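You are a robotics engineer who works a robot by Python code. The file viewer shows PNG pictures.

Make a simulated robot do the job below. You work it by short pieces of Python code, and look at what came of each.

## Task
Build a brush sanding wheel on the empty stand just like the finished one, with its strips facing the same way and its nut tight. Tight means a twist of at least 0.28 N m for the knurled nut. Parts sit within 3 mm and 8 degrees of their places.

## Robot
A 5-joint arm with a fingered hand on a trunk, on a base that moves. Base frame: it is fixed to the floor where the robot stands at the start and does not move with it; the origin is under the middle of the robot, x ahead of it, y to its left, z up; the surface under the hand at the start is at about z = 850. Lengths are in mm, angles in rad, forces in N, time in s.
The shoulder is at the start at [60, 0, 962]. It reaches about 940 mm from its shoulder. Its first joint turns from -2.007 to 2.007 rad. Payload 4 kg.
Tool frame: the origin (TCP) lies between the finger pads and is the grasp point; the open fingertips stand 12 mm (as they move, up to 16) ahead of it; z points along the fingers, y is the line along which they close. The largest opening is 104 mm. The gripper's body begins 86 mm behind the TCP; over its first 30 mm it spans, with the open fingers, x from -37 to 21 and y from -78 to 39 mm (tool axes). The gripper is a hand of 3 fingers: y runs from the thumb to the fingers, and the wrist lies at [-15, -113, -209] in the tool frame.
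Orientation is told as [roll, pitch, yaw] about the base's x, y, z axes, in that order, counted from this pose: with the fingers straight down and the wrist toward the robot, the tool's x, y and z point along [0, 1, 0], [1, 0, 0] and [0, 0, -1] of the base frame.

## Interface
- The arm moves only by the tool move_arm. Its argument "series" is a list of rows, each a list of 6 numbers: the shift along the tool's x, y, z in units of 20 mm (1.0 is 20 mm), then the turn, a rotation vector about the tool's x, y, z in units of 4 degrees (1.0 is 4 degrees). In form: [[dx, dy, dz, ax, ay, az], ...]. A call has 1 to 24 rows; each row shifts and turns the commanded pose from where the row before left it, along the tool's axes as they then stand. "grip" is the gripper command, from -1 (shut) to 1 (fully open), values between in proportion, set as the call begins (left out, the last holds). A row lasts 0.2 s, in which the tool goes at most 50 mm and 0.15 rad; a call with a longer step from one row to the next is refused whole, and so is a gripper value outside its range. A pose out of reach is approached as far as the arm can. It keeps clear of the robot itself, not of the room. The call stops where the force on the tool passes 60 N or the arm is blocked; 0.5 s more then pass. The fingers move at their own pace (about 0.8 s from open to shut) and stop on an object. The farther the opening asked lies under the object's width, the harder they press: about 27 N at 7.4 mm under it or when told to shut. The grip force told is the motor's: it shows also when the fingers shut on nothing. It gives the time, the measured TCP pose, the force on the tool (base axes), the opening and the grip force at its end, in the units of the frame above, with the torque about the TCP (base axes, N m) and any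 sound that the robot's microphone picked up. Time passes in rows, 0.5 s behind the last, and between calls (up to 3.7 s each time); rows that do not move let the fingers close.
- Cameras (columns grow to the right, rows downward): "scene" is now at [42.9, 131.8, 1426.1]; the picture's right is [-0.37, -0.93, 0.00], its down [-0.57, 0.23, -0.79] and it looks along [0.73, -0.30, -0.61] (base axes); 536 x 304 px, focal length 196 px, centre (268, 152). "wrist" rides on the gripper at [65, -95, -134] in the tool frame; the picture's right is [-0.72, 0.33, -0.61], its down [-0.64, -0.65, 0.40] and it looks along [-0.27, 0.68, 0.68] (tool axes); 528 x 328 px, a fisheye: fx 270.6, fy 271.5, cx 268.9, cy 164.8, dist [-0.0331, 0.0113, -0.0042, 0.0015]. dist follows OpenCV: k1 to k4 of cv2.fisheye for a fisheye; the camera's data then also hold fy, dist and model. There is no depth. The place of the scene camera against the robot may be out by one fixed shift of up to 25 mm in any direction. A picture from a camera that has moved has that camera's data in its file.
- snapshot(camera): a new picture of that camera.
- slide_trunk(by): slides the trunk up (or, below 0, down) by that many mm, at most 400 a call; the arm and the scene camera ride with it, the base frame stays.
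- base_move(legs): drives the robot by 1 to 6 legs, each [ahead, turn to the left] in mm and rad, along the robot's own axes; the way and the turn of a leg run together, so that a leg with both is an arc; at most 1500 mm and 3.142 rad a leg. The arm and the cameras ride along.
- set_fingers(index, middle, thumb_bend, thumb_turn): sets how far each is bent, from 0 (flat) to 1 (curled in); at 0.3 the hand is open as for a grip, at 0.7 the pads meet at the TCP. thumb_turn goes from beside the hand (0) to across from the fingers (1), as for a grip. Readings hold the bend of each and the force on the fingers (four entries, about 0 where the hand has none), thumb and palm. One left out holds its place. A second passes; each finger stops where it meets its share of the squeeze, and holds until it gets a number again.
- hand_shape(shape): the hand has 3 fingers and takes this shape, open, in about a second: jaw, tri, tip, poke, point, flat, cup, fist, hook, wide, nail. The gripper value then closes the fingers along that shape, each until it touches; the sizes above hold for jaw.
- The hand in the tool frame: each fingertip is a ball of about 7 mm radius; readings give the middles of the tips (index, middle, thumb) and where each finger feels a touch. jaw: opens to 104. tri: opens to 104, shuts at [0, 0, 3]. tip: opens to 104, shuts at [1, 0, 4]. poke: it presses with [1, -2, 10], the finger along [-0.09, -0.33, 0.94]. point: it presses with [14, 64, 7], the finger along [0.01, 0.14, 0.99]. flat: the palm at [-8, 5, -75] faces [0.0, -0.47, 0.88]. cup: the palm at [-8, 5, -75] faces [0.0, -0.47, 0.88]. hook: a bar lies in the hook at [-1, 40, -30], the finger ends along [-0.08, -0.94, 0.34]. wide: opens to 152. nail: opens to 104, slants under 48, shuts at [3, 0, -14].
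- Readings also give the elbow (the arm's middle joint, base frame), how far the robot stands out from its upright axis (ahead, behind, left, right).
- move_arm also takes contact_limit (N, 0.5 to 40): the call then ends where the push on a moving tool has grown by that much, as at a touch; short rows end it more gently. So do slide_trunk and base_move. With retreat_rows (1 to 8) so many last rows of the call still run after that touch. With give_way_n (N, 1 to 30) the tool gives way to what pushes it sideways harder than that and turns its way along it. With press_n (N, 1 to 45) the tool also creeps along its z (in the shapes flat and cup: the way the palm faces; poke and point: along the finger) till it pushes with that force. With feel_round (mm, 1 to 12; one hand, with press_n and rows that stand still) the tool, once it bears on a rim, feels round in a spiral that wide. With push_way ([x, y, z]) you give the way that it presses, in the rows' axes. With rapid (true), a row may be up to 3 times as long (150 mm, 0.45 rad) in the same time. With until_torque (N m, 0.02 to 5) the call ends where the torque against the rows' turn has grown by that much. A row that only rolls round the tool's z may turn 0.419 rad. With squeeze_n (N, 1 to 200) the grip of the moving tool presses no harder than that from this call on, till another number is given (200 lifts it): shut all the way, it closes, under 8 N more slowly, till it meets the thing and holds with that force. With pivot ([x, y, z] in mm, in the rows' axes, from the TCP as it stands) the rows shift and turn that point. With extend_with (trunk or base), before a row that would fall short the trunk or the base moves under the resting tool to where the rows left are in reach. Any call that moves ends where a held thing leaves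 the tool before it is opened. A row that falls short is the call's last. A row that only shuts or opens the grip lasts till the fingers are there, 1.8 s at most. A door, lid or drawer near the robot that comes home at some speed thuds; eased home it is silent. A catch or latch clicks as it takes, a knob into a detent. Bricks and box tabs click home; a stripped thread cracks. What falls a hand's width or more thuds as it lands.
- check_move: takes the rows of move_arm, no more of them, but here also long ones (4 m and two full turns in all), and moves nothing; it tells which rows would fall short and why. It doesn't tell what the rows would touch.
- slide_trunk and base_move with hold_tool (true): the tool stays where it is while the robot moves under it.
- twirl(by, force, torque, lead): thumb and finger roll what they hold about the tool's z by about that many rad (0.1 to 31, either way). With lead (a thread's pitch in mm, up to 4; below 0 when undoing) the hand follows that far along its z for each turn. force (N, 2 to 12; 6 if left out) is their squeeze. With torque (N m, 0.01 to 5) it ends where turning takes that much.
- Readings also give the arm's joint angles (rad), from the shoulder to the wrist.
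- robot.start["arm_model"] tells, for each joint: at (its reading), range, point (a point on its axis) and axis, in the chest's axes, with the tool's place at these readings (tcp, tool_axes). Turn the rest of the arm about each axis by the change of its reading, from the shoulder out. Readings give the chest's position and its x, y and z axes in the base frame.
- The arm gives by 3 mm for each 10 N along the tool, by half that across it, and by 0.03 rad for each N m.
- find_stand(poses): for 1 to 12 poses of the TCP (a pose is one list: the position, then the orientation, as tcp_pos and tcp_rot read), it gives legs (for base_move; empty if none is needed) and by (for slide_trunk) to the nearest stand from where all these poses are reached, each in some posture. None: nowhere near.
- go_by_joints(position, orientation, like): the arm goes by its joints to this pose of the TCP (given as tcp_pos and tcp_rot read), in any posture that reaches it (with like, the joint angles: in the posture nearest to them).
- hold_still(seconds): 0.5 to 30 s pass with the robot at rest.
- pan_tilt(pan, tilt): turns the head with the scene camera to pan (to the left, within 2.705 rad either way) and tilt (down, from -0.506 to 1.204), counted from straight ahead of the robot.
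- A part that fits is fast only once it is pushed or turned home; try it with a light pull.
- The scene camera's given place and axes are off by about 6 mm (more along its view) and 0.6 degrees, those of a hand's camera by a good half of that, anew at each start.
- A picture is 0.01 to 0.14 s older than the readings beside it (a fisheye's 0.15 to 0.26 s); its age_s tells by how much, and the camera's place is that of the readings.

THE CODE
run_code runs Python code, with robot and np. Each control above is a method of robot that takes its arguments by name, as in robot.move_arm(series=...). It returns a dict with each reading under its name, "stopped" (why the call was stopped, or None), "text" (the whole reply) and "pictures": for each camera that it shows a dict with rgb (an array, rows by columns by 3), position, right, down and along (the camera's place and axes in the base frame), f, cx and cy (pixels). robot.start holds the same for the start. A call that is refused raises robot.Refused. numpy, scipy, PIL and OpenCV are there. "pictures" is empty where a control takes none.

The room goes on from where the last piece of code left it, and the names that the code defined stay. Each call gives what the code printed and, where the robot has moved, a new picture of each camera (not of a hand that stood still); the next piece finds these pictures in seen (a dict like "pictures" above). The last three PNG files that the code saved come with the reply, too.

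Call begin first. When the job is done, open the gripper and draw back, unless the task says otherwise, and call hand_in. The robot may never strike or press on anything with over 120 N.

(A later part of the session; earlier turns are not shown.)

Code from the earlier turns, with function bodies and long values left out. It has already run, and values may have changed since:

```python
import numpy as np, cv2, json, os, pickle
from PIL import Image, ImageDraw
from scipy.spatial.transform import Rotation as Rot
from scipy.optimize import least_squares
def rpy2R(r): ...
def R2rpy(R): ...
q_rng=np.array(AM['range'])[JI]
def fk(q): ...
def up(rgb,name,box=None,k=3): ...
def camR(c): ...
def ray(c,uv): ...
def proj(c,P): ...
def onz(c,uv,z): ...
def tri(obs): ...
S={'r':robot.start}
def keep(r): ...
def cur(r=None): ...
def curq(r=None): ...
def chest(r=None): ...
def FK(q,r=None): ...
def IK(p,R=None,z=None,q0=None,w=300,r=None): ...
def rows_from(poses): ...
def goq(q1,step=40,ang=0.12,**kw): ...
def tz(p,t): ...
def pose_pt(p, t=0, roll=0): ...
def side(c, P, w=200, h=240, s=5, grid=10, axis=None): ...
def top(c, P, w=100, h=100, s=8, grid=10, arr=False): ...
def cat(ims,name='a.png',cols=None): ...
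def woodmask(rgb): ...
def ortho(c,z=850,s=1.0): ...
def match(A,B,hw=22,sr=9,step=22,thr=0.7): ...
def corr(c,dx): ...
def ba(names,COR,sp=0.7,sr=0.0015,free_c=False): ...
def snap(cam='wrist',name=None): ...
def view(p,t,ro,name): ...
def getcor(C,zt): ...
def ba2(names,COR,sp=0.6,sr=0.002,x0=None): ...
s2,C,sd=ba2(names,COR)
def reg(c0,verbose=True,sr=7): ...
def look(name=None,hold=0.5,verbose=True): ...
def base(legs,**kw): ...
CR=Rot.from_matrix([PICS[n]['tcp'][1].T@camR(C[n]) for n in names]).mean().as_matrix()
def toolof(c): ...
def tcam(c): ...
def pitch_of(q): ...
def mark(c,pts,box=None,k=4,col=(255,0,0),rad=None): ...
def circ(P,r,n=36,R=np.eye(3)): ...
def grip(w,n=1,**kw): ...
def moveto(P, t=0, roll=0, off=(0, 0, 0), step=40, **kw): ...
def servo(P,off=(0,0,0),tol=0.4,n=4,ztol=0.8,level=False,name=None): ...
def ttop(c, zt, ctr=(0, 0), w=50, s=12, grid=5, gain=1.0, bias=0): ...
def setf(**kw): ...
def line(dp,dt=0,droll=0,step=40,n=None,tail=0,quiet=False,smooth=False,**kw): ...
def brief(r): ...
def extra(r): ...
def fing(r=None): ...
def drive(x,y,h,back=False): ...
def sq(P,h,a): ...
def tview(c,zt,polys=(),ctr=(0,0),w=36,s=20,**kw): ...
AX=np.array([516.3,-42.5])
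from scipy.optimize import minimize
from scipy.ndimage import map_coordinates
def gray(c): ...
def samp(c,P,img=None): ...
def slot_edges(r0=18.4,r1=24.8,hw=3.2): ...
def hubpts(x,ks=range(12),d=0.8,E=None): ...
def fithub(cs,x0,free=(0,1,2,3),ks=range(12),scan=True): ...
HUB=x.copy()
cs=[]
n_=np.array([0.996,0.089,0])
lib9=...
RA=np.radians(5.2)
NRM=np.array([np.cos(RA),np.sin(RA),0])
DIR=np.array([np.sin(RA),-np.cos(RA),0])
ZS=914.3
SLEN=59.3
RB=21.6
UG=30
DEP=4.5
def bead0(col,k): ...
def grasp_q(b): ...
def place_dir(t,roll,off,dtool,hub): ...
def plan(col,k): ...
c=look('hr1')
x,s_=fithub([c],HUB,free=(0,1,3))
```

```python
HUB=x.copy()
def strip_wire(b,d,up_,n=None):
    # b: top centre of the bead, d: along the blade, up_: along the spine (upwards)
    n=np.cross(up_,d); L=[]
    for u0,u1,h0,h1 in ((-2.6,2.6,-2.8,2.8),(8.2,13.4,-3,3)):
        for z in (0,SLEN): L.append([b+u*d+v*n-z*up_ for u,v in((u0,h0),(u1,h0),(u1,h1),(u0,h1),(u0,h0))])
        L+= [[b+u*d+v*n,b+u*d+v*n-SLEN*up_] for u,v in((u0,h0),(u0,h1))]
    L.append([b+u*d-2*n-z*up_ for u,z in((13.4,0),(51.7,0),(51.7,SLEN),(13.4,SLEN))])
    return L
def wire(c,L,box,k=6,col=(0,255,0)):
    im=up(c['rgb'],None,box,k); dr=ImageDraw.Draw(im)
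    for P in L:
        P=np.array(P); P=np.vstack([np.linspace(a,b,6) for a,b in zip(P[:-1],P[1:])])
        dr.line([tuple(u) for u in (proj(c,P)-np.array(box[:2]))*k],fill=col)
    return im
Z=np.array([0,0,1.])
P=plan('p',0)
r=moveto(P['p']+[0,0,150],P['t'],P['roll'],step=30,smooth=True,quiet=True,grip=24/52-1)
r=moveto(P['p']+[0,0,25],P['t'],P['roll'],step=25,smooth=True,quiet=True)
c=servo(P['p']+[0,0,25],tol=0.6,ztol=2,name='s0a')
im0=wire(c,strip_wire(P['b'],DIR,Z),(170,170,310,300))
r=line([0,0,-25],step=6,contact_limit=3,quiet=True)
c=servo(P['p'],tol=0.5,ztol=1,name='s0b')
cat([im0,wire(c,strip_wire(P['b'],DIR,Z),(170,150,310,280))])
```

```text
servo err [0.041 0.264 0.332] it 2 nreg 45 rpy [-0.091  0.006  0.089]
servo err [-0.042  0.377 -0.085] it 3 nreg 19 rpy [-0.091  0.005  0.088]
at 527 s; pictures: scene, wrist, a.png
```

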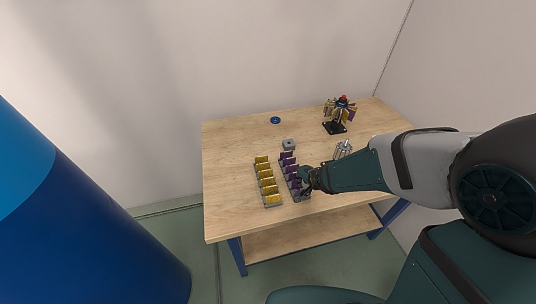

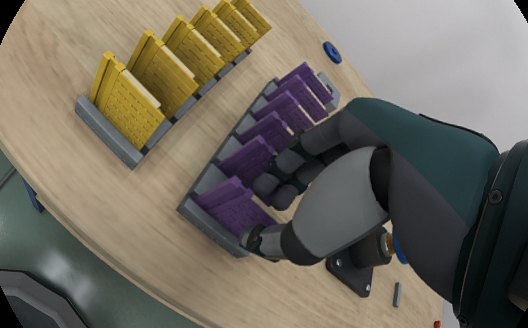

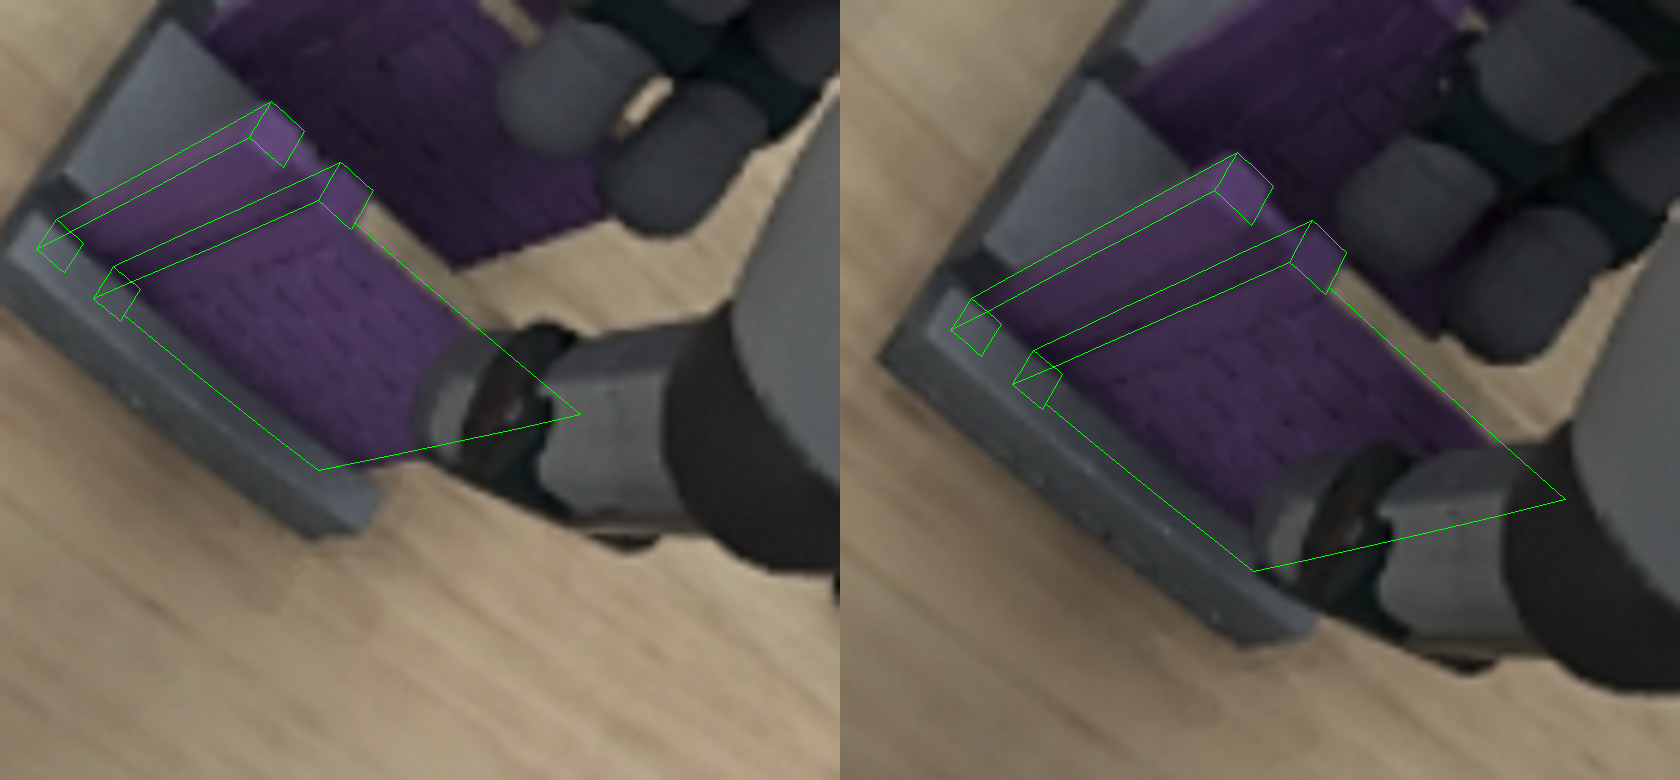

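```python
r=grip(0,n=4,squeeze_n=6); keep(robot.hold_still(seconds=1)); fing(); print(S['r'].get('touch'))
c=look('s0c'); p,R=toolof(c)
bt,dt,ut=R.T@(P['b']-p),R.T@DIR,R.T@Z
im0=wire(c,strip_wire(P['b'],DIR,Z),(170,150,310,280))
r=line([0,0,20],step=4,contact_limit=4); fing()
r=line([0,0,100],step=20,smooth=True); fing()
c=look('s0d')
cat([im0,wire(tcam(c),strip_wire(bt,dt,ut),(170,150,310,280))])
```

```text
w 1.6 gf 5.7 ff [2.7, 2.4, 5.2, 0.1] tips [[7.9, 8.3, 4.0], [-8.4, 8.4, 4.2], [-0.1, -9.7, 2.8]] Fm [0.13, -0.1, 0.35] M [0.02, -0.03, 0.01]
[[8.3, 2.6, 3.7], [-7.9, 3.8, 2.9], [0.0, -2.9, 2.9]]
reg n 23 dx [ 0.527 -1.28  -0.221  0.123  0.033 -0.097] med 0.08168644712353856
t 531.8 pos [410.0, 134.2, 930.0] rot [-0.088, 0.006, 0.089] F [0.7, 0.6, -0.2] M [-0.01, 0.02, 0.0] w 1.6 gf 5.9 stop 
w 1.6 gf 5.9 ff [2.8, 2.5, 5.2, 0.0] tips [[7.9, 8.3, 4.0], [-8.4, 8.4, 4.2], [-0.1, -9.7, 2.8]] Fm None M [-0.01, 0.02, 0.0]
t 533.7 pos [408.8, 134.0, 1030.9] rot [-0.088, 0.004, 0.089] F [-0.4, -1.2, -0.2] M [0.0, -0.03, -0.03] w 1.6 gf 5.9 stop 
w 1.6 gf 5.9 ff [2.7, 2.4, 5.1, 0.1] tips [[7.9, 8.3, 4.0], [-8.4, 8.4, 4.2], [-0.1, -9.7, 2.8]] Fm None M [0.0, -0.03, -0.03]
reg n 164 dx [ 0.916 -1.897 -0.489  0.01  -0.081 -0.083] med 0.08276987176151351
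at 534 s; pictures: scene, wrist, a.png
```

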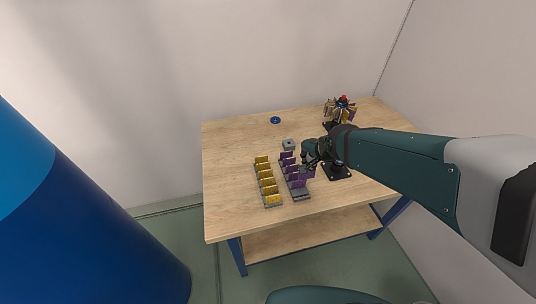

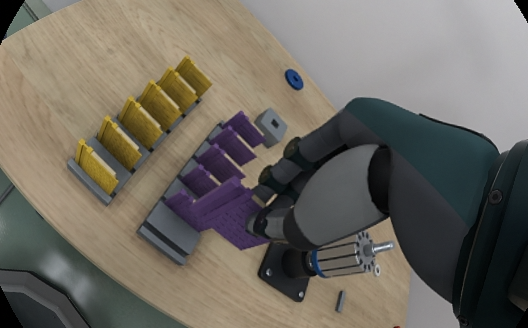

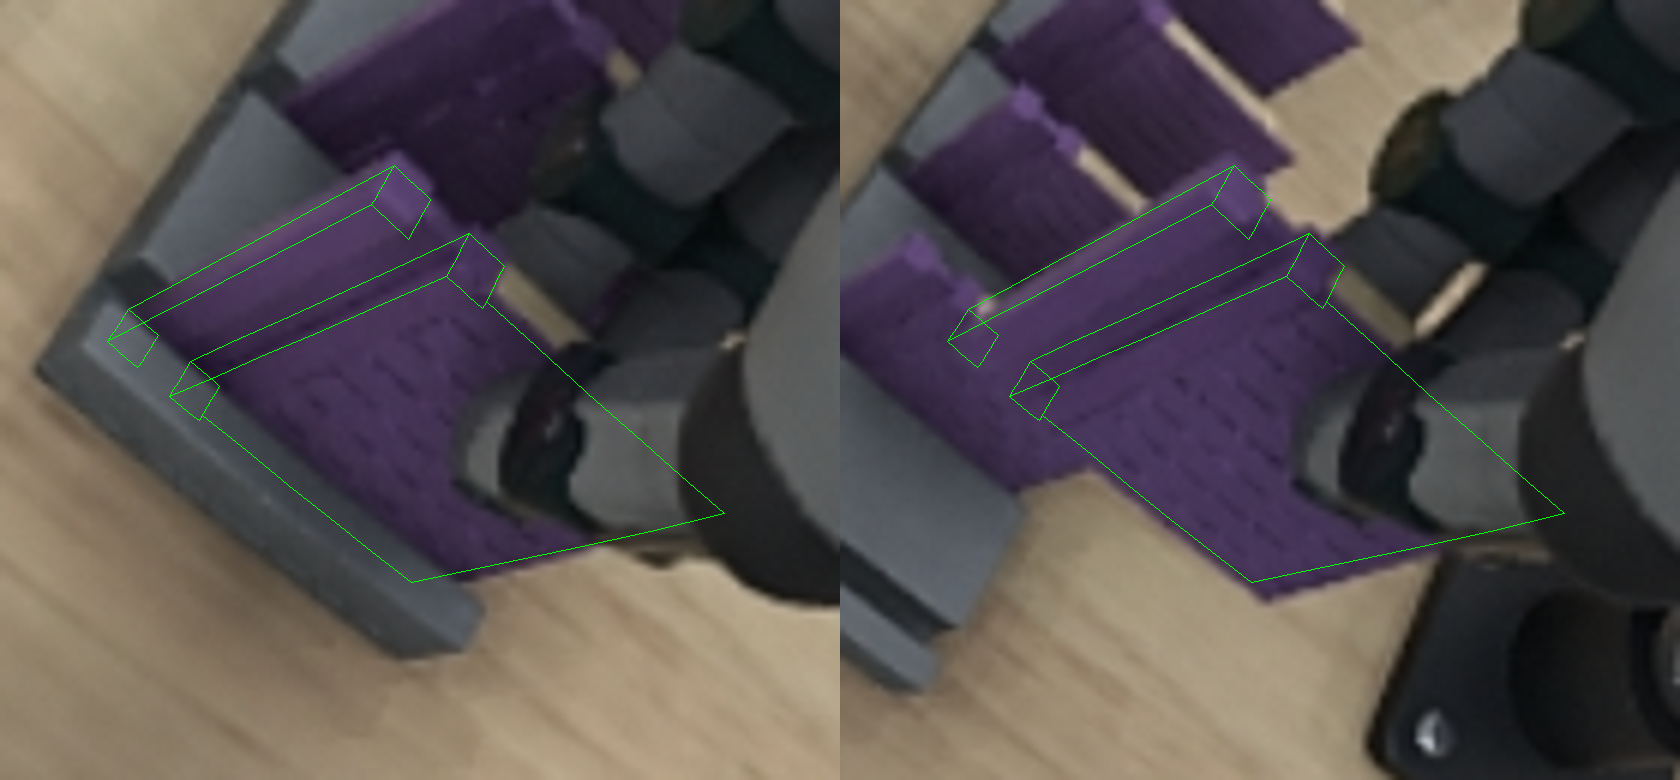

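```python
lib10=r'''
def sil_segments():
    # (u,v,z) start, end, and a point inside the strip; z counts down from the top
    L=SLEN; Sg=[]
    Sg.append(((-2.6,2.8,1.5),(-2.6,2.8,L-1.5),(0,0,L/2),22))     # far long edge of the bead
    Sg.append(((-2.6,1.6,L),(-2.6,-1.6,L),(0,0,L-8),4))           # lower end of the bead, hub side
    Sg.append(((-1.4,-2.8,L),(1.4,-2.8,L),(0,0,L-8),4))           # lower end of the bead, near side
    Sg.append(((9.4,-3,L),(12.4,-3,L),(11,0,L-8),3))
    Sg.append(((16,VB,L),(50,VB,L),(30,0,L-10),16))               # lower edge of the blade
    Sg.append(((51.7,VB,L-2),(51.7,VB,L-30),(40,0,L-15),12))      # outer edge of the blade
    Sg.append(((-1.4,2.8,0),(1.4,2.8,0),(0,0,8),3))               # top of the bead
    return Sg
VB=-2.6
def strip_pose(x,b,d,u_):
    g=b+UG*d-8*u_; n=np.cross(u_,d); M=np.c_[d,n,u_]
    Rr=Rot.from_rotvec(M@x[3:6]).as_matrix()
    return g+M@x[:3]+Rr@(b-g),Rr@d,Rr@u_
def spts(UVZ,b,d,u_):
    UVZ=np.atleast_2d(UVZ); return b+np.outer(UVZ[:,0],d)+np.outer(UVZ[:,1],np.cross(u_,d))-np.outer(UVZ[:,2],u_)
def fitstrip(c,b,d,u_,prior=(0.7,0.6,0.5,0.08,0.02,0.03),wins=(6,4,3,2.5),verbose=True,x0=None):
    t=tcam(c); img=np.asarray(c['rgb']).astype(float); x=np.zeros(6) if x0 is None else np.array(x0,float); A=[];B=[];I=[]
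    for a,e,i,n in sil_segments():
        pts=np.linspace(a,e,n); A.append(pts); B.append(pts+0.1*(np.array(e)-a)/np.linalg.norm(np.array(e)-a)); I.append(np.tile(i,(n,1)))
    A,B,I=np.vstack(A),np.vstack(B),np.vstack(I).astype(float)
    for w in wins:
        ps=strip_pose(x,b,d,u_); ua=proj(t,spts(A,*ps)); tg=proj(t,spts(B,*ps))-ua; tg/=np.linalg.norm(tg,axis=1)[:,None]
        nn=np.c_[tg[:,1],-tg[:,0]]; nn*=np.sign(((ua-proj(t,spts(I,*ps)))*nn).sum(1))[:,None]
        ss=np.linspace(-w,w,int(w*8)+1); Q=ua[:,None]+nn[:,None]*ss[None,:,None]-0.5
        pr=np.stack([map_coordinates(img[...,k],[Q[...,1],Q[...,0]],order=1) for k in range(3)],-1)
        pr=pr@np.array([[.25,.7,.35],[.25,-.7,.35],[.25,0,-.7]])*np.array([1,2,2])
        fg=pr[:,:5].mean(1); bg=pr[:,-5:].mean(1); df=fg-bg; con=np.linalg.norm(df,axis=1)
        al=np.clip(((pr-bg[:,None])*df[:,None]).sum(2)/np.maximum(con,1)[:,None]**2,0,1)
        e=-w+np.trapezoid(al,ss,axis=1); mono=np.abs(np.diff(al,axis=1)).sum(1)
        wt=np.clip(con/35,0,1)*(mono<1.6); tgt=ua+nn*e[:,None]
        def f(y): return np.r_[((proj(t,spts(A,*strip_pose(y,b,d,u_)))-tgt)*nn).sum(1)*wt/0.35,y/np.array(prior)]
        s=least_squares(f,x,loss='soft_l1',f_scale=1.0,x_scale=np.array(prior)); x=s.x
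    res=s.fun[:-6]*0.35; S['fit']=(tgt,wt,res)
    ps=strip_pose(x,b,d,u_)
    if verbose: print('strip fit dx',x[:3],'deg',np.degrees(x[3:]),'n',int((wt>0.3).sum()),'rms %.2f'%np.sqrt((res**2).sum()/max((wt**2).sum(),1)),'foot',ps[0]-SLEN*ps[2])
    return ps,x
def showfit(c,ps,box=(170,150,310,280),k=6):
    im=wire(tcam(c),strip_wire(*ps),box,k); dr=ImageDraw.Draw(im)
    for u,w in zip((S['fit'][0]-np.array(box[:2]))*k,S['fit'][1]):
        if w>0.3: dr.ellipse([u[0]-2,u[1]-2,u[0]+2,u[1]+2],fill=(255,0,0))
    return im
'''
open('lib10.py','w').write(lib10); exec(lib10)
r=moveto([470,35,1062],P['t'],P['roll'],step=25,smooth=True,quiet=True)
c=look('s0e')
ps,xs=fitstrip(c,bt,dt,ut); print(S['fit'][2])
cat([up(c['rgb'],None,(170,150,310,280),6),showfit(c,ps)])
```

```text
reg n 206 dx [ 0.316  0.344  0.117  0.026 -0.099  0.042] med 0.08296474252762209
strip fit dx [-0.755 -0.12   1.119] deg [-1.641 -2.607 -2.21 ] n 64 rms 0.19 foot [33.189 -1.904 52.309]
[-0.021 -0.011  0.107 -0.055 -0.143  0.007 -0.046  0.025 -0.008  0.024 -0.047  0.027  0.023  0.031 -0.112  0.036 -0.069 -0.015 -0.073 -0.075 -0.051  0.001
 -0.104 -0.077 -0.051 -0.089  0.003 -0.067 -0.005 -0.065  0.136  0.142  0.079 -0.226 -0.171 -0.138 -0.061 -0.114  0.03   0.064 -0.037  0.084 -0.13   0.387
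  0.241  0.145 -0.876  0.693  0.548 -0.019 -0.086 -0.122 -0.199 -0.084 -0.073 -0.133 -0.108 -0.08  -0.104 -0.007  0.052 -0.059 -0.05   0.065]
at 537 s; pictures: scene, wrist, a.png
```

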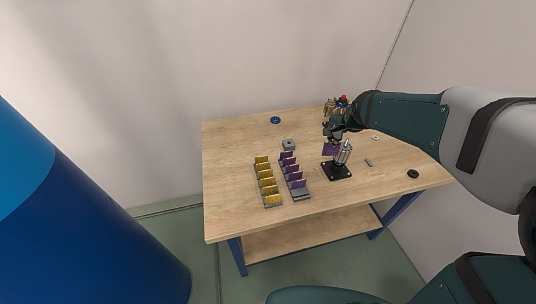

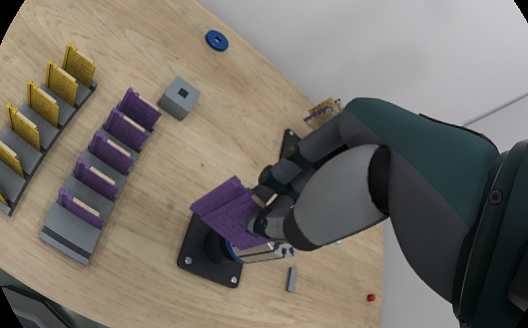

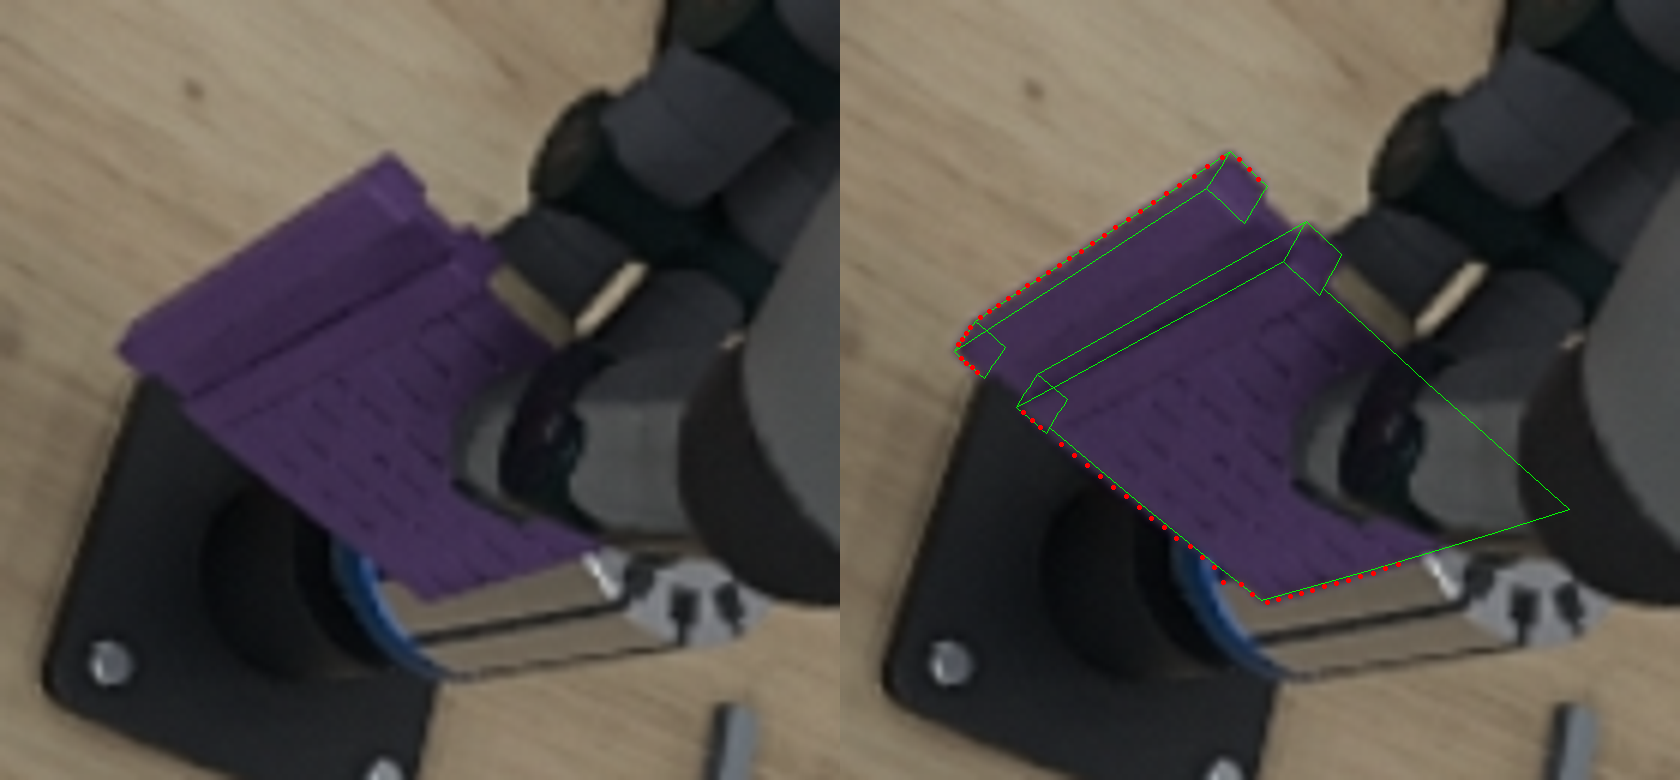

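```python
def upright(ut,P):
    def f(v):
        q,e=pose_pt(P,v[0],v[1]); return (FK(q)[1]@ut)[:2]
    return least_squares(f,[0,0],diff_step=1e-3,x_scale=0.1).x if False else minimize(lambda v:(f(v)**2).sum()*1e3,[0.01,0.01],method='Nelder-Mead',options=dict(xatol=1e-3,fatol=1e-4,initial_simplex=[[0,0],[.05,0],[0,.1]])).x
def nearest_slot(hub,a):
    k=np.round((a-hub[3])/(np.pi/6)); aa=hub[3]+k*np.pi/6
    return np.array([hub[0]+RB*np.cos(aa),hub[1]+RB*np.sin(aa),hub[2]]),aa
foot=ps[0]-SLEN*ps[2]
tr=upright(ps[2],[496,-90,1050]); print('upright t,roll',tr,'grasp',P['t'],P['roll'])
for t_,ro in (tr,(tr[0],P['roll']),(P['t'],P['roll'])):
    a,q2,e=place_dir(t_,ro,foot,ps[1],HUB); print(np.degrees(a),FK(q2)[1]@ps[2])
t_,ro=tr[0],(tr[1]+P['roll'])/2
a,q2,e=place_dir(t_,ro,foot,ps[1],HUB); slot,aa=nearest_slot(HUB,a); print(np.degrees([a,aa]),slot)
r=line([0,0,45],step=20,smooth=True,quiet=True)
r=moveto(slot+[0,0,55],t_,ro,off=foot,step=20,smooth=True,quiet=True)
c=look('s0f'); x,s_=fithub([c],HUB,free=(0,1,3),scan=False); print(x,np.degrees(x[3]),s_)
r=moveto(slot+[0,0,8],t_,ro,off=foot,step=10,contact_limit=3,quiet=True)
c=servo(slot+[0,0,4],off=foot,tol=0.5,name='s0g')
ps2,xs2=fitstrip(c,bt,dt,ut,x0=xs,wins=(3,2.5))
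x,s_=fithub([c],HUB,free=(0,1,3),scan=False); print(x,np.degrees(x[3]),s_)
cat([up(c['rgb'],None,(130,150,280,280),6),showfit(c,ps2,(130,150,280,280))])
```

```text
upright t,roll [ 0.026 -0.073] grasp 0.00515057793886875 -0.1482661873055415
-114.6888000047741 [-0. -0.  1.]
-110.71478865598586 [0.019 0.043 0.999]
-110.6593166563341 [0.038 0.034 0.999]
[-112.707 -106.593] [509.722 -63.349 992.863]
reg n 302 dx [ 0.163  0.507 -0.013 -0.021  0.009  0.094] med 0.07461695088476006
[515.97  -42.605 992.863   0.237] 13.598390649827456 0.5965890949036006
servo err [-0.394  0.209  0.07 ] it 1 nreg 259 rpy [-0.07  -0.017 -0.36 ]
strip fit dx [-0.609 -0.006  0.913] deg [-1.713 -2.571 -2.693] n 64 rms 0.14 foot [33.091 -1.61  52.509]
[515.976 -42.461 992.863   0.238] 13.625396016808367 0.5848147755293335
at 545 s; pictures: scene, wrist, a.png
```

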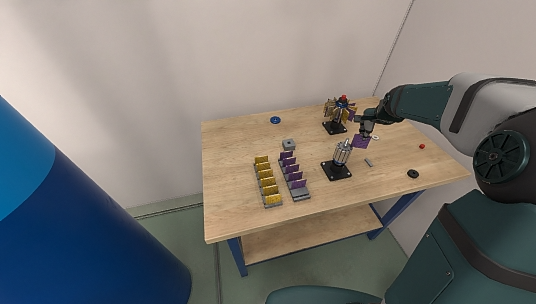

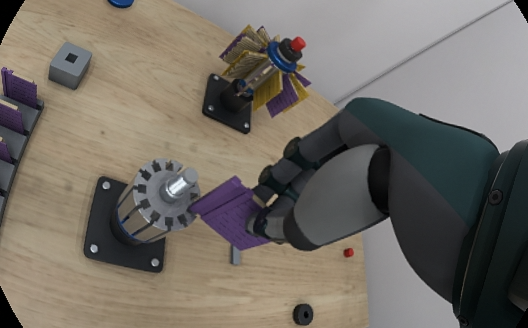

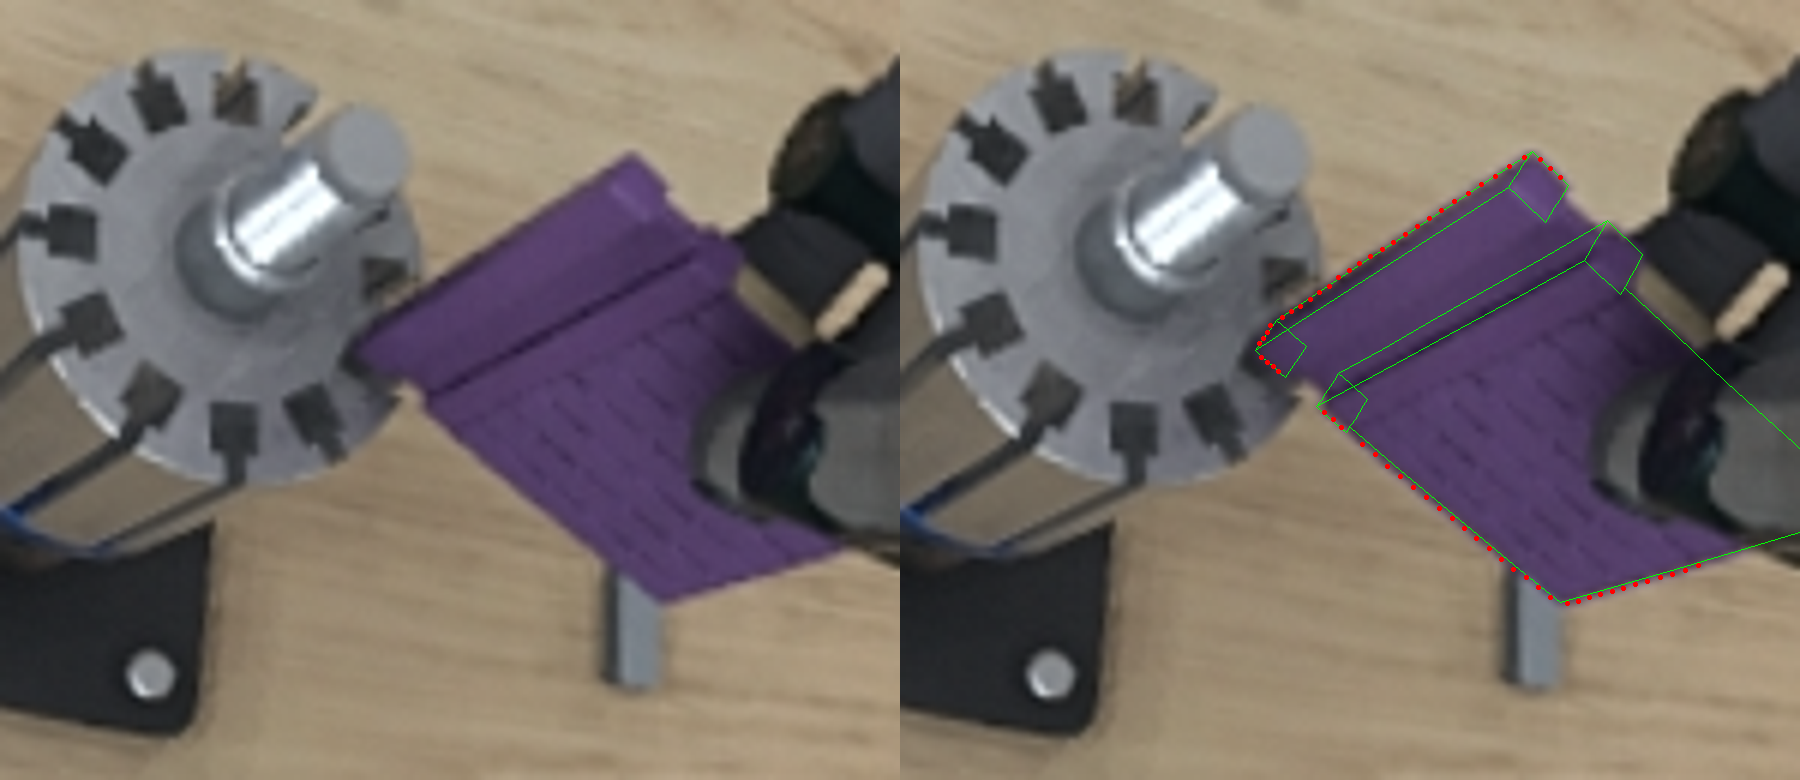

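```python
HUB=x.copy(); ps=ps2; foot=ps[0]-SLEN*ps[2]
slot,aa=nearest_slot(HUB,a)
r=moveto(slot+[0,0,3],0.026,-0.15,off=foot,step=10,quiet=True)
c=servo(slot+[0,0,1.8],off=foot,tol=0.25,ztol=0.7,n=6,name='s0h')
def slotview(c,z,ctr,w=24,s=28):
    im=top(c,[ctr[0],ctr[1],z],w,w,s,2); dr=ImageDraw.Draw(im); M=np.array([[np.cos(aa),np.sin(aa)],[-np.sin(aa),np.cos(aa)]])
    Q=HUB[:2]+np.array([(28.5,1.6),(24.8,1.6),(24.8,3.2),(18.4,3.2),(18.4,-3.2),(24.8,-3.2),(24.8,-1.6),(28.5,-1.6)])@M
    dr.line([((ctr[1]+w/2-y)*s,(ctr[0]+w/2-x)*s) for x,y in Q],fill=(255,0,0)); return im
p,R=toolof(c); im0=slotview(c,(p+R@foot)[2],slot)
r=line([0,0,-7],step=1,contact_limit=1.8); fing()
c=look('s0i'); p,R=toolof(c); print('foot-slot',p+R@foot-slot); fing()
cat([im0,slotview(c,HUB[2],slot),up(c['rgb'],None,(150,160,262,272),6)],'a.png',2)
```

```text
servo err [ 0.137 -0.134 -0.194] it 2 nreg 252 rpy [-0.092 -0.021 -0.327]
t 549.9 pos [500.7, -88.5, 1042.6] rot [-0.093, -0.022, -0.327] F [-1.2, -0.7, -0.2] M [-0.02, -0.02, 0.02] w 1.5 gf 5.8 stop 
w 1.5 gf 5.8 ff [2.9, 2.2, 5.1, 0.0] tips [[7.9, 8.3, 4.0], [-9.6, 7.6, 3.4], [0.1, -8.6, 2.9]] Fm None M [-0.02, -0.02, 0.02]
reg n 240 dx [-0.252 -0.214 -0.028 -0.058 -0.084 -0.074] med 0.062190408149305654
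foot-slot [-0.383  0.058 -5.275]
w 1.5 gf 5.5 ff [3.0, 2.2, 5.0, 0.0] tips [[8.1, 6.7, 4.3], [-9.6, 7.6, 3.4], [-0.6, -9.5, 3.9]] Fm [-0.19, -0.1, 0.2] M [-0.02, 0.02, -0.02]
at 550 s; pictures: scene, wrist, a.png
```

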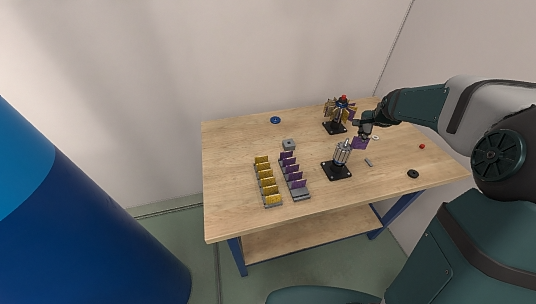

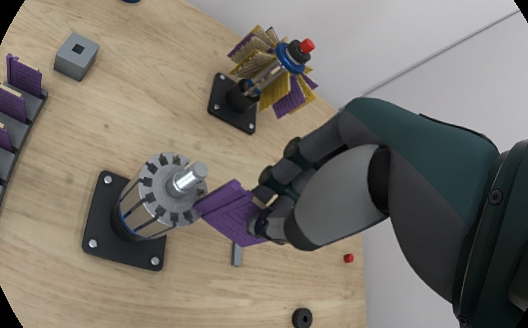

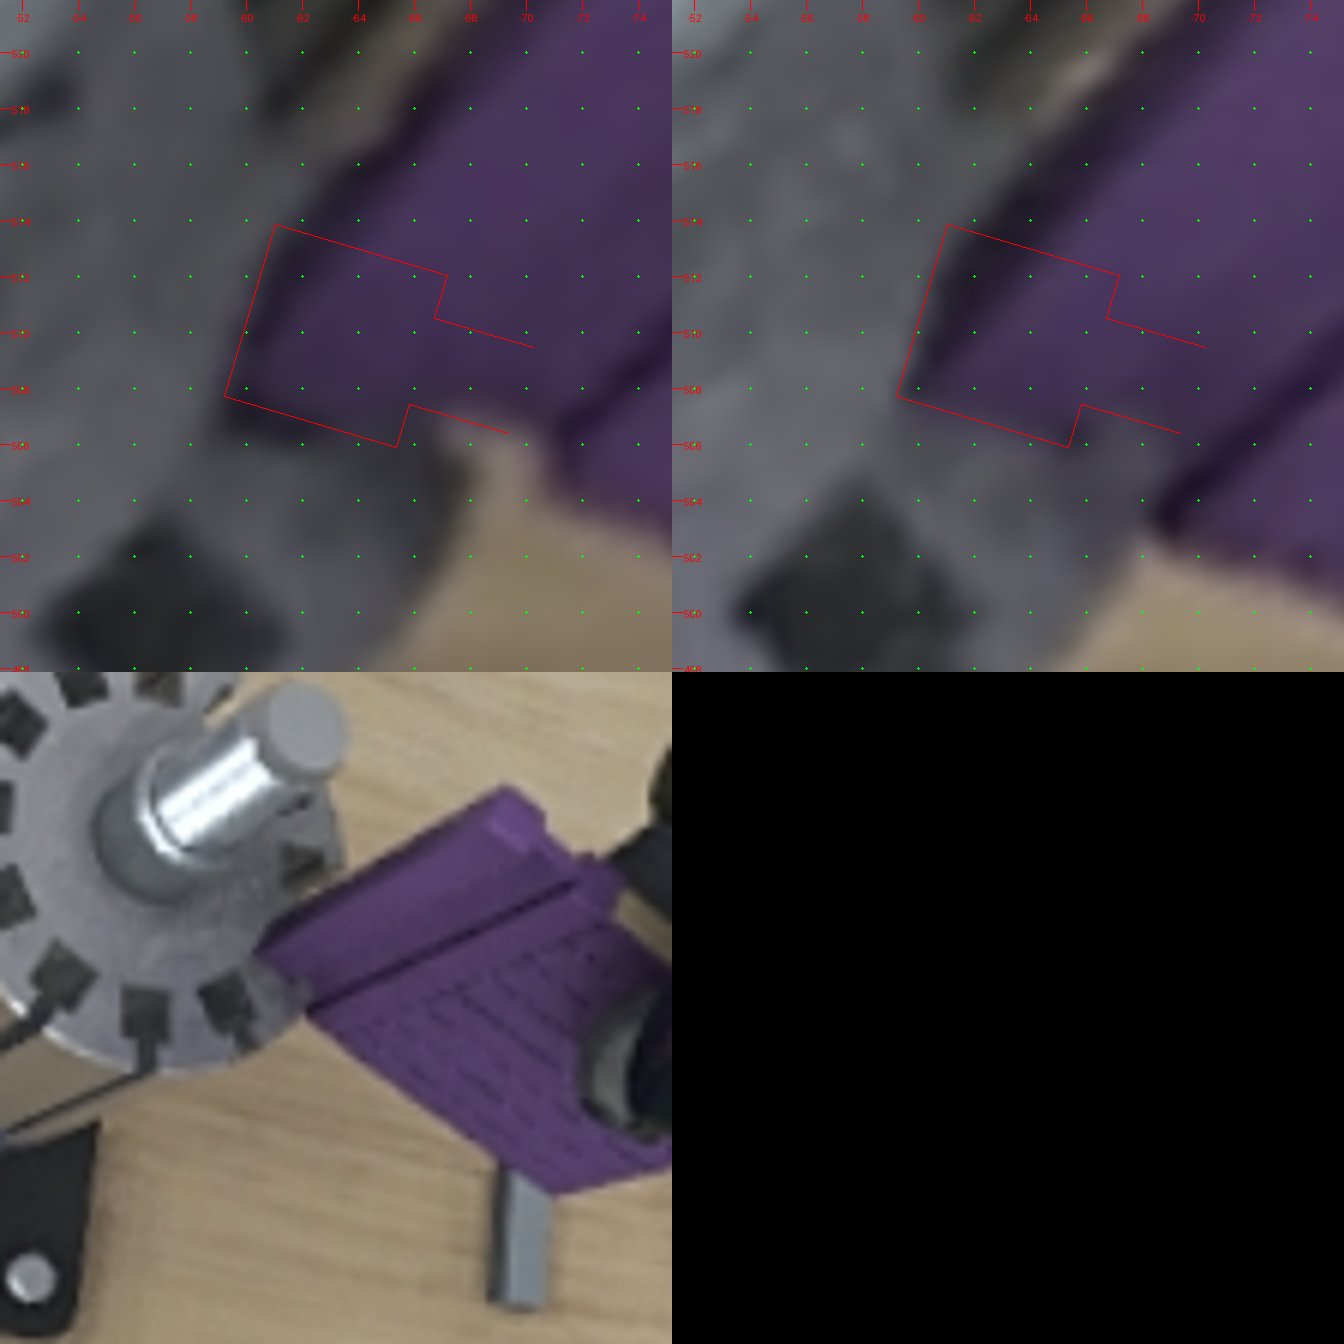

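```python
r=line([0,0,-20],step=4,contact_limit=3,tail=2); fing()
c=look('s0j'); p,R=toolof(c); print('foot-slot',p+R@foot-slot); fing()
im0=up(c['rgb'],None,(150,140,300,290),5)
r=line([0,0,-38],step=4,contact_limit=3); fing()
c=look('s0k'); p,R=toolof(c); print('foot-slot',p+R@foot-slot); fing()
cat([im0,up(c['rgb'],None,(150,140,300,290),5)])
```

```text
t 552.0 pos [500.8, -88.9, 1022.5] rot [-0.093, -0.022, -0.327] F [-0.1, -0.9, 0.9] M [-0.05, 0.01, 0.03] w 1.5 gf 5.8 stop 
w 1.5 gf 5.8 ff [2.9, 2.1, 5.1, 0.0] tips [[8.1, 6.7, 4.3], [-9.6, 7.6, 3.4], [-0.2, -8.9, 3.0]] Fm [-0.2, -0.33, 0.21] M [-0.05, 0.01, 0.03]
reg n 209 dx [ 0.139 -0.308 -0.505 -0.084 -0.057 -0.07 ] med 0.05600434514774833
foot-slot [ -0.085   0.543 -25.281]
w 1.5 gf 6.0 ff [3.0, 2.1, 5.0, 0.1] tips [[8.1, 6.7, 4.3], [-9.6, 7.6, 3.4], [-0.2, -8.9, 3.0]] Fm [-0.06, -1.05, -0.29] M [0.03, 0.0, 0.0]
t 555.0 pos [499.4, -91.8, 983.4] rot [-0.093, -0.022, -0.327] F [0.1, -1.2, 1.4] M [-0.01, -0.02, -0.02] w 2.4 gf 5.8 stop 
w 2.4 gf 5.8 ff [1.7, 2.3, 4.0, 0.0] tips [[8.7, 6.2, 3.3], [-9.1, 6.0, 2.7], [0.4, -6.7, 1.7]] Fm None M [-0.01, -0.02, -0.02]
reg n 166 dx [-0.235 -0.113 -0.66  -0.002  0.015 -0.067] med 0.055147980914565416
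foot-slot [ -0.763  -0.397 -62.708]
w 0.7 gf 6.3 ff [1.9, 2.1, 4.1, 0.1] tips [[8.2, 6.5, 3.7], [-9.1, 6.0, 2.7], [0.4, -6.7, 1.7]] Fm [-0.09, -0.51, 1.62] M [-0.04, 0.02, 0.01]
at 556 s; pictures: scene, wrist, a.png
```

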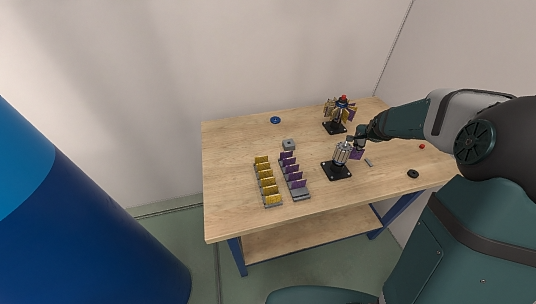

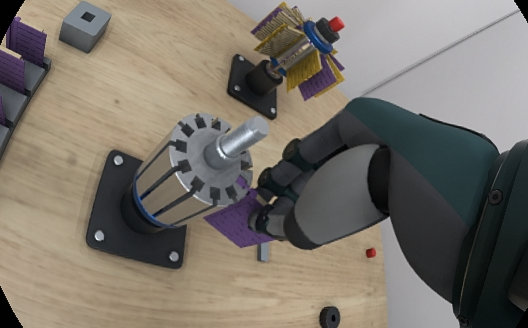

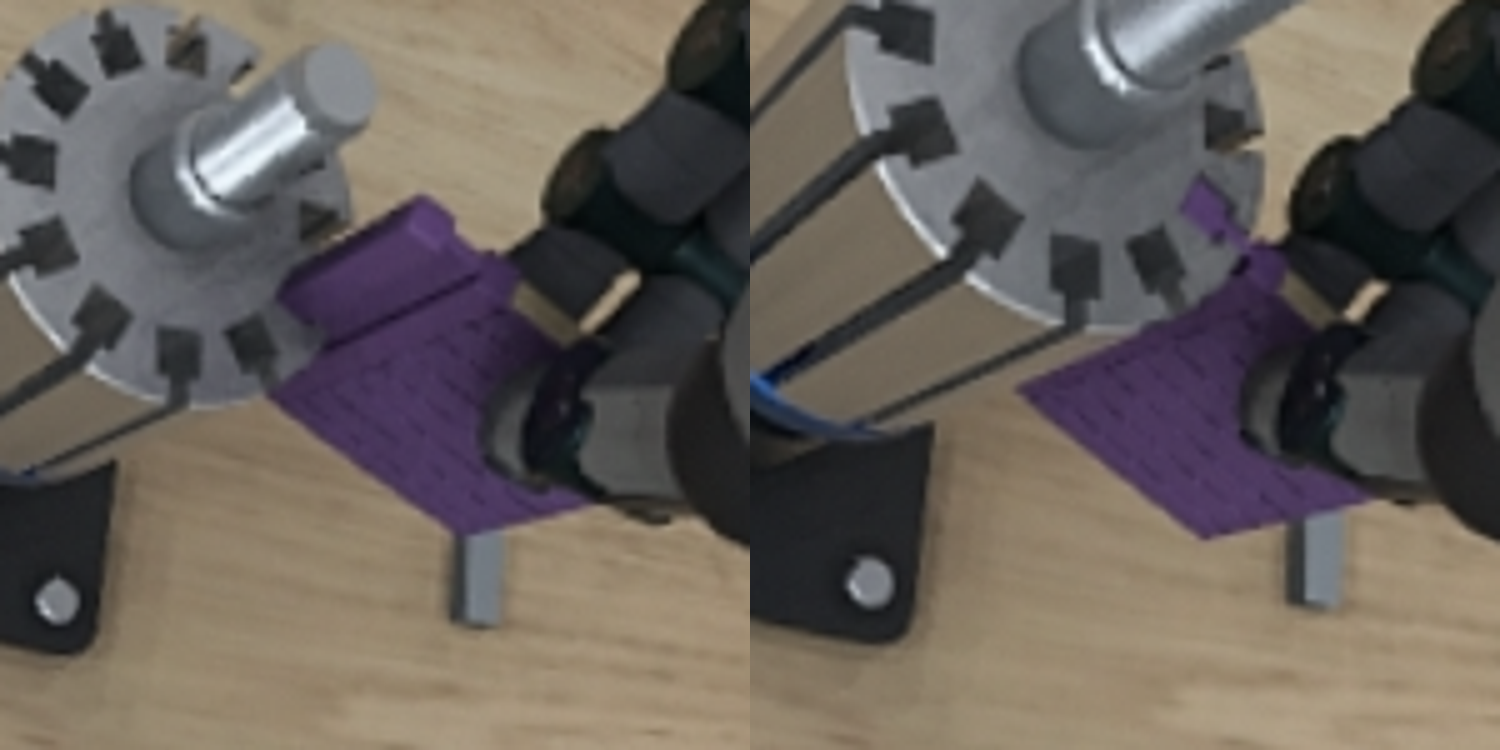

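```python
r=grip(22,n=2)
r=line([0,0,80],step=15,contact_limit=4,quiet=True)
c=look('s0l'); x,s_=fithub([c],HUB,free=(0,1,3),scan=False); print(x,np.degrees(x[3]),s_); HUB=x.copy()
r=line([0,-40,10],step=20,quiet=True)
r=keep(robot.hand_shape(shape='poke')); print(r['text'])
c2=look('s0m')
cat([top(c,[505,-65,992],110,110,7),mark(tcam(c2),np.vstack([circ(t,7,24,CR) for t in S['r']['fingertips']]+[[0,0,0]]),(200,100,400,300),4)])
```

```text
reg n 277 dx [-0.924  1.068 -0.818  0.095  0.04   0.023] med 0.06208701444729136
[516.221 -41.72  992.863   0.216] 12.37047852721039 0.6252437585235238
time_s: 563.7
tcp_pos: [501.1, -130.4, 1075.2]
tcp_rot: [-0.09, -0.02, -0.394]
contact_force: [0.0, 0.1, -0.1]
moment: [-0.02, 0.0, 0.03]
gripper_width: 0.0
gripper_force: 0.0
shape: poke
bend: [0.69, 0.92, 1.0, 0.97]
finger forces: [0.0, 0.1, 0.1, 0.0, 0.0, 0.0]
fingertips: [[1.9, 6.2, 4.7], [-8.6, -3.3, -44.4], [8.8, 1.1, -40.1]]
joint angles: [0.25, 0.211, 0.0, 1.784, 0.0, 0.475, -0.145]
elbow: [98.9, 81.3, 1393.6]
trunk travel left (down, up): [-583.0, 407.0]
robot x, y, heading: [-54.0, 151.4, -0.253]
stands out: [651.0, 286.0, 326.0, 326.0]
chest position: [-55.7, 150.7, 1070.3]
chest axes: [[0.9664, -0.2569, 0.0], [0.2569, 0.9664, 0.0], [0.0, 0.0, 1.0]]
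head pan, tilt: [0.101, 0.801]
reg n 323 dx [ 0.206 -0.448  0.331 -0.032 -0.08  -0.04 ] med 0.059655288673610585
at 564 s; pictures: scene, wrist, a.png
```

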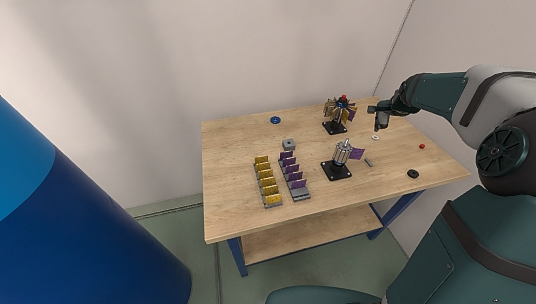

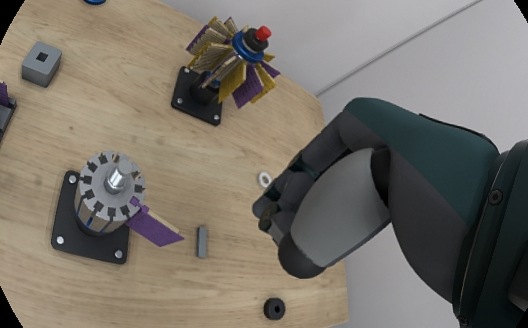

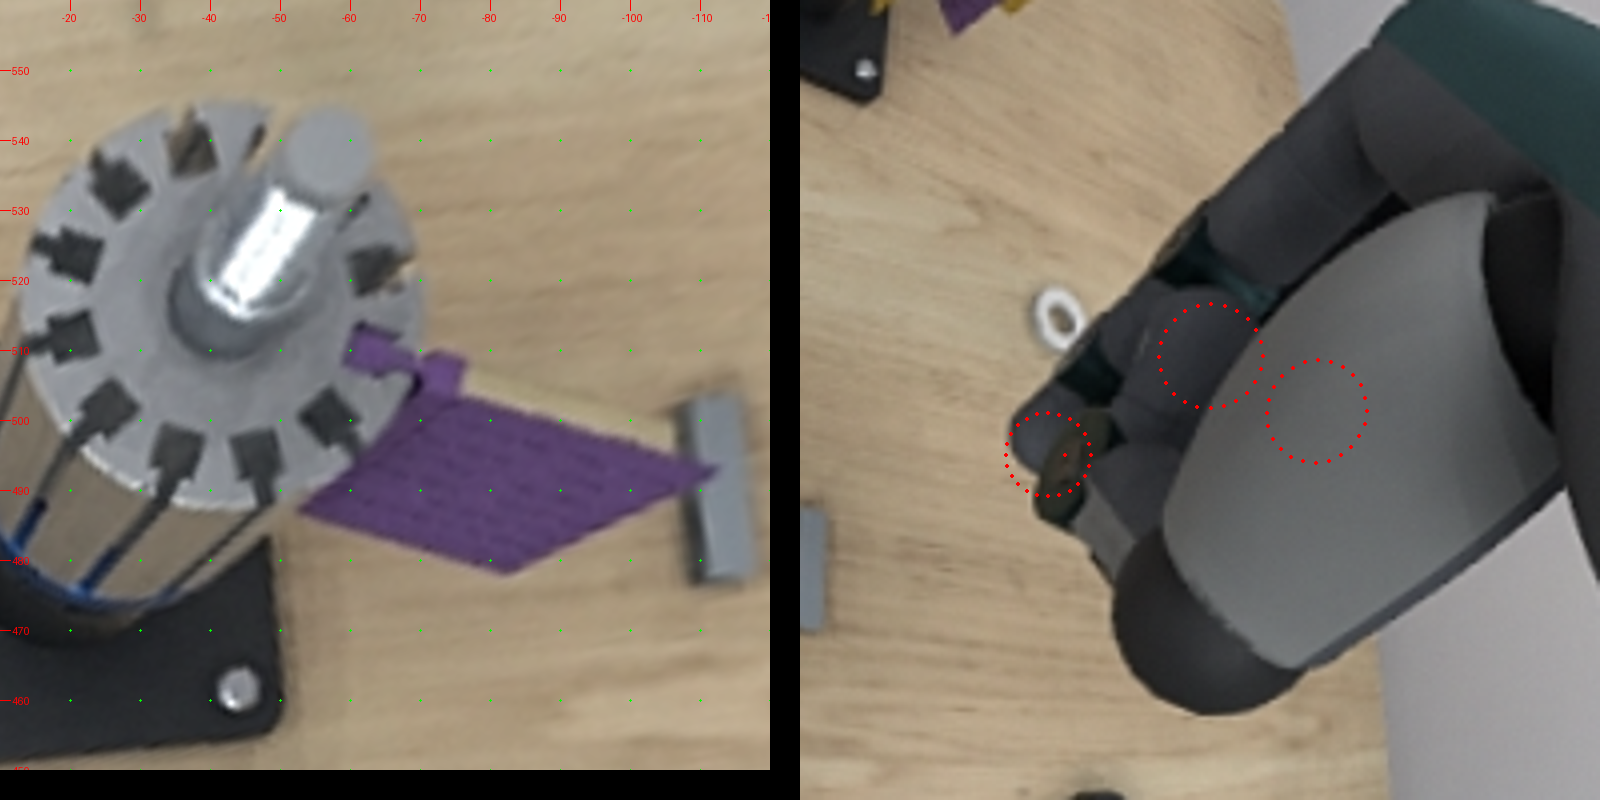

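```python
lib11=r'''
def gray(c):
    if 'gm' not in c:
        a=np.asarray(c['rgb']).astype(float); c['gm']=np.log(2*a.min(2)+a.mean(2)+15)
    return c['gm']
def path(pts,t,roll,off,tail=0,**kw):
    # tool point off follows the world points; the first is where it is now
    q0=curq(); poses=[FK(q0)]; cp=FK(q0)[0]+FK(q0)[1]@off; R=FK(q0)[1]
    for P in pts[1:]:
        P=cp+P-pts[0]
        for _ in range(2): q,e=pose_pt(P-R@off,t,roll); R=FK(q)[1]
        assert e<0.5; poses.append(FK(q))
    rows=rows_from(poses)+[[0]*6]*tail
    for i in range(0,len(rows),24):
        r=keep(robot.move_arm(series=rows[i:i+24],**kw))
        if r['stopped']: brief(r); break
    extra(r); return r
PK=np.array([1.9,6.2,4.7]); RP=60.; LEAD=np.radians(11)
def hubnow(c,guess,scan=False):
    global HUB
    x0=HUB.copy(); x0[3]=guess
    x,s_=fithub([c],x0,free=(0,1,3),scan=scan); 
    if s_>0.2: HUB=x
    else: print('poor hub fit',s_)
    return x[3],s_
def onarc(a,z,r=None): 
    r=r or RP; return np.array([HUB[0]+r*np.cos(a),HUB[1]+r*np.sin(a),z])
def index_hub(A,target,name=None):
    # A: angle of the strip to be pushed (counter-clockwise) to target
    global LEAD
    keep(robot.hand_shape(shape='poke')) if S['r']['shape']!='poke' else None
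    a0=A-np.radians(15.5)
    moveto(onarc(a0,1012),0,0,off=PK,step=20,smooth=True,quiet=True)
    c=servo(onarc(a0,1008),off=PK,tol=1.0,ztol=2,n=2)
    A,s_=hubnow(c,A)
    r=line([0,0,-21],step=5,contact_limit=2.5,quiet=True)
    if r['stopped']: return A,False
    goal=target-np.radians(2.0)
    for it in range(4):
        c=look(verbose=False); p,R=toolof(c); f=p+R@PK; af=np.arctan2(f[1]-HUB[1],f[0]-HUB[0])
        if it:
            A,s_=hubnow(c,af+LEAD,scan=True); print(' strip at %.1f, lead %.1f, fit %.2f'%(np.degrees(A),np.degrees(A-af),s_),HUB[:2])
            if A>target-np.radians(0.9): break
            a1=af+(target-A)
        else: a1=goal-LEAD
        n=max(1,int(np.ceil(abs(a1-af)*RP/3)))
        r=path([f]+[onarc(a,987) for a in np.linspace(af,a1,n+1)[1:]],0,0,PK,tail=1,contact_limit=5)
        if r['stopped']: return A,False
    c=look(verbose=False); p,R=toolof(c); f=p+R@PK; af=np.arctan2(f[1]-HUB[1],f[0]-HUB[0])
    path([f,onarc(af-np.radians(3.5),987),onarc(af-np.radians(3.5),997),onarc(af-np.radians(3.5),1020),onarc(af-np.radians(3.5),1050),onarc(af-np.radians(3.5),1070)],0,0,PK)
    c=look(name,verbose=False); A,s_=hubnow(c,A); print('indexed: strip at %.1f (target %.1f) fit %.2f'%(np.degrees(A),np.degrees(target),s_),HUB[:2]); S['c']=c
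    return A,True
'''
open('lib11.py','w').write(lib11); exec(lib11)
A=nearest_slot(HUB,np.radians(-107))[1]; print(np.degrees(A))
A,ok=index_hub(A,plan('y',0)['a']+np.radians(30-1),'i1')
top(S['c'],[505,-65,992],130,130,7).save('a.png')
```

```text
-107.6295214727896
servo err [0.092 0.126 0.068] it 1 nreg 212 rpy [-0.002  0.001 -0.474]
 strip at -104.5, lead 3.4, fit 0.74 [516.195 -41.874]
 strip at -94.9, lead 3.2, fit 0.69 [516.197 -41.85 ]
indexed: strip at -94.8 (target -94.7) fit 0.66 [516.204 -41.977]
at 576 s; pictures: scene, wrist, a.png
```

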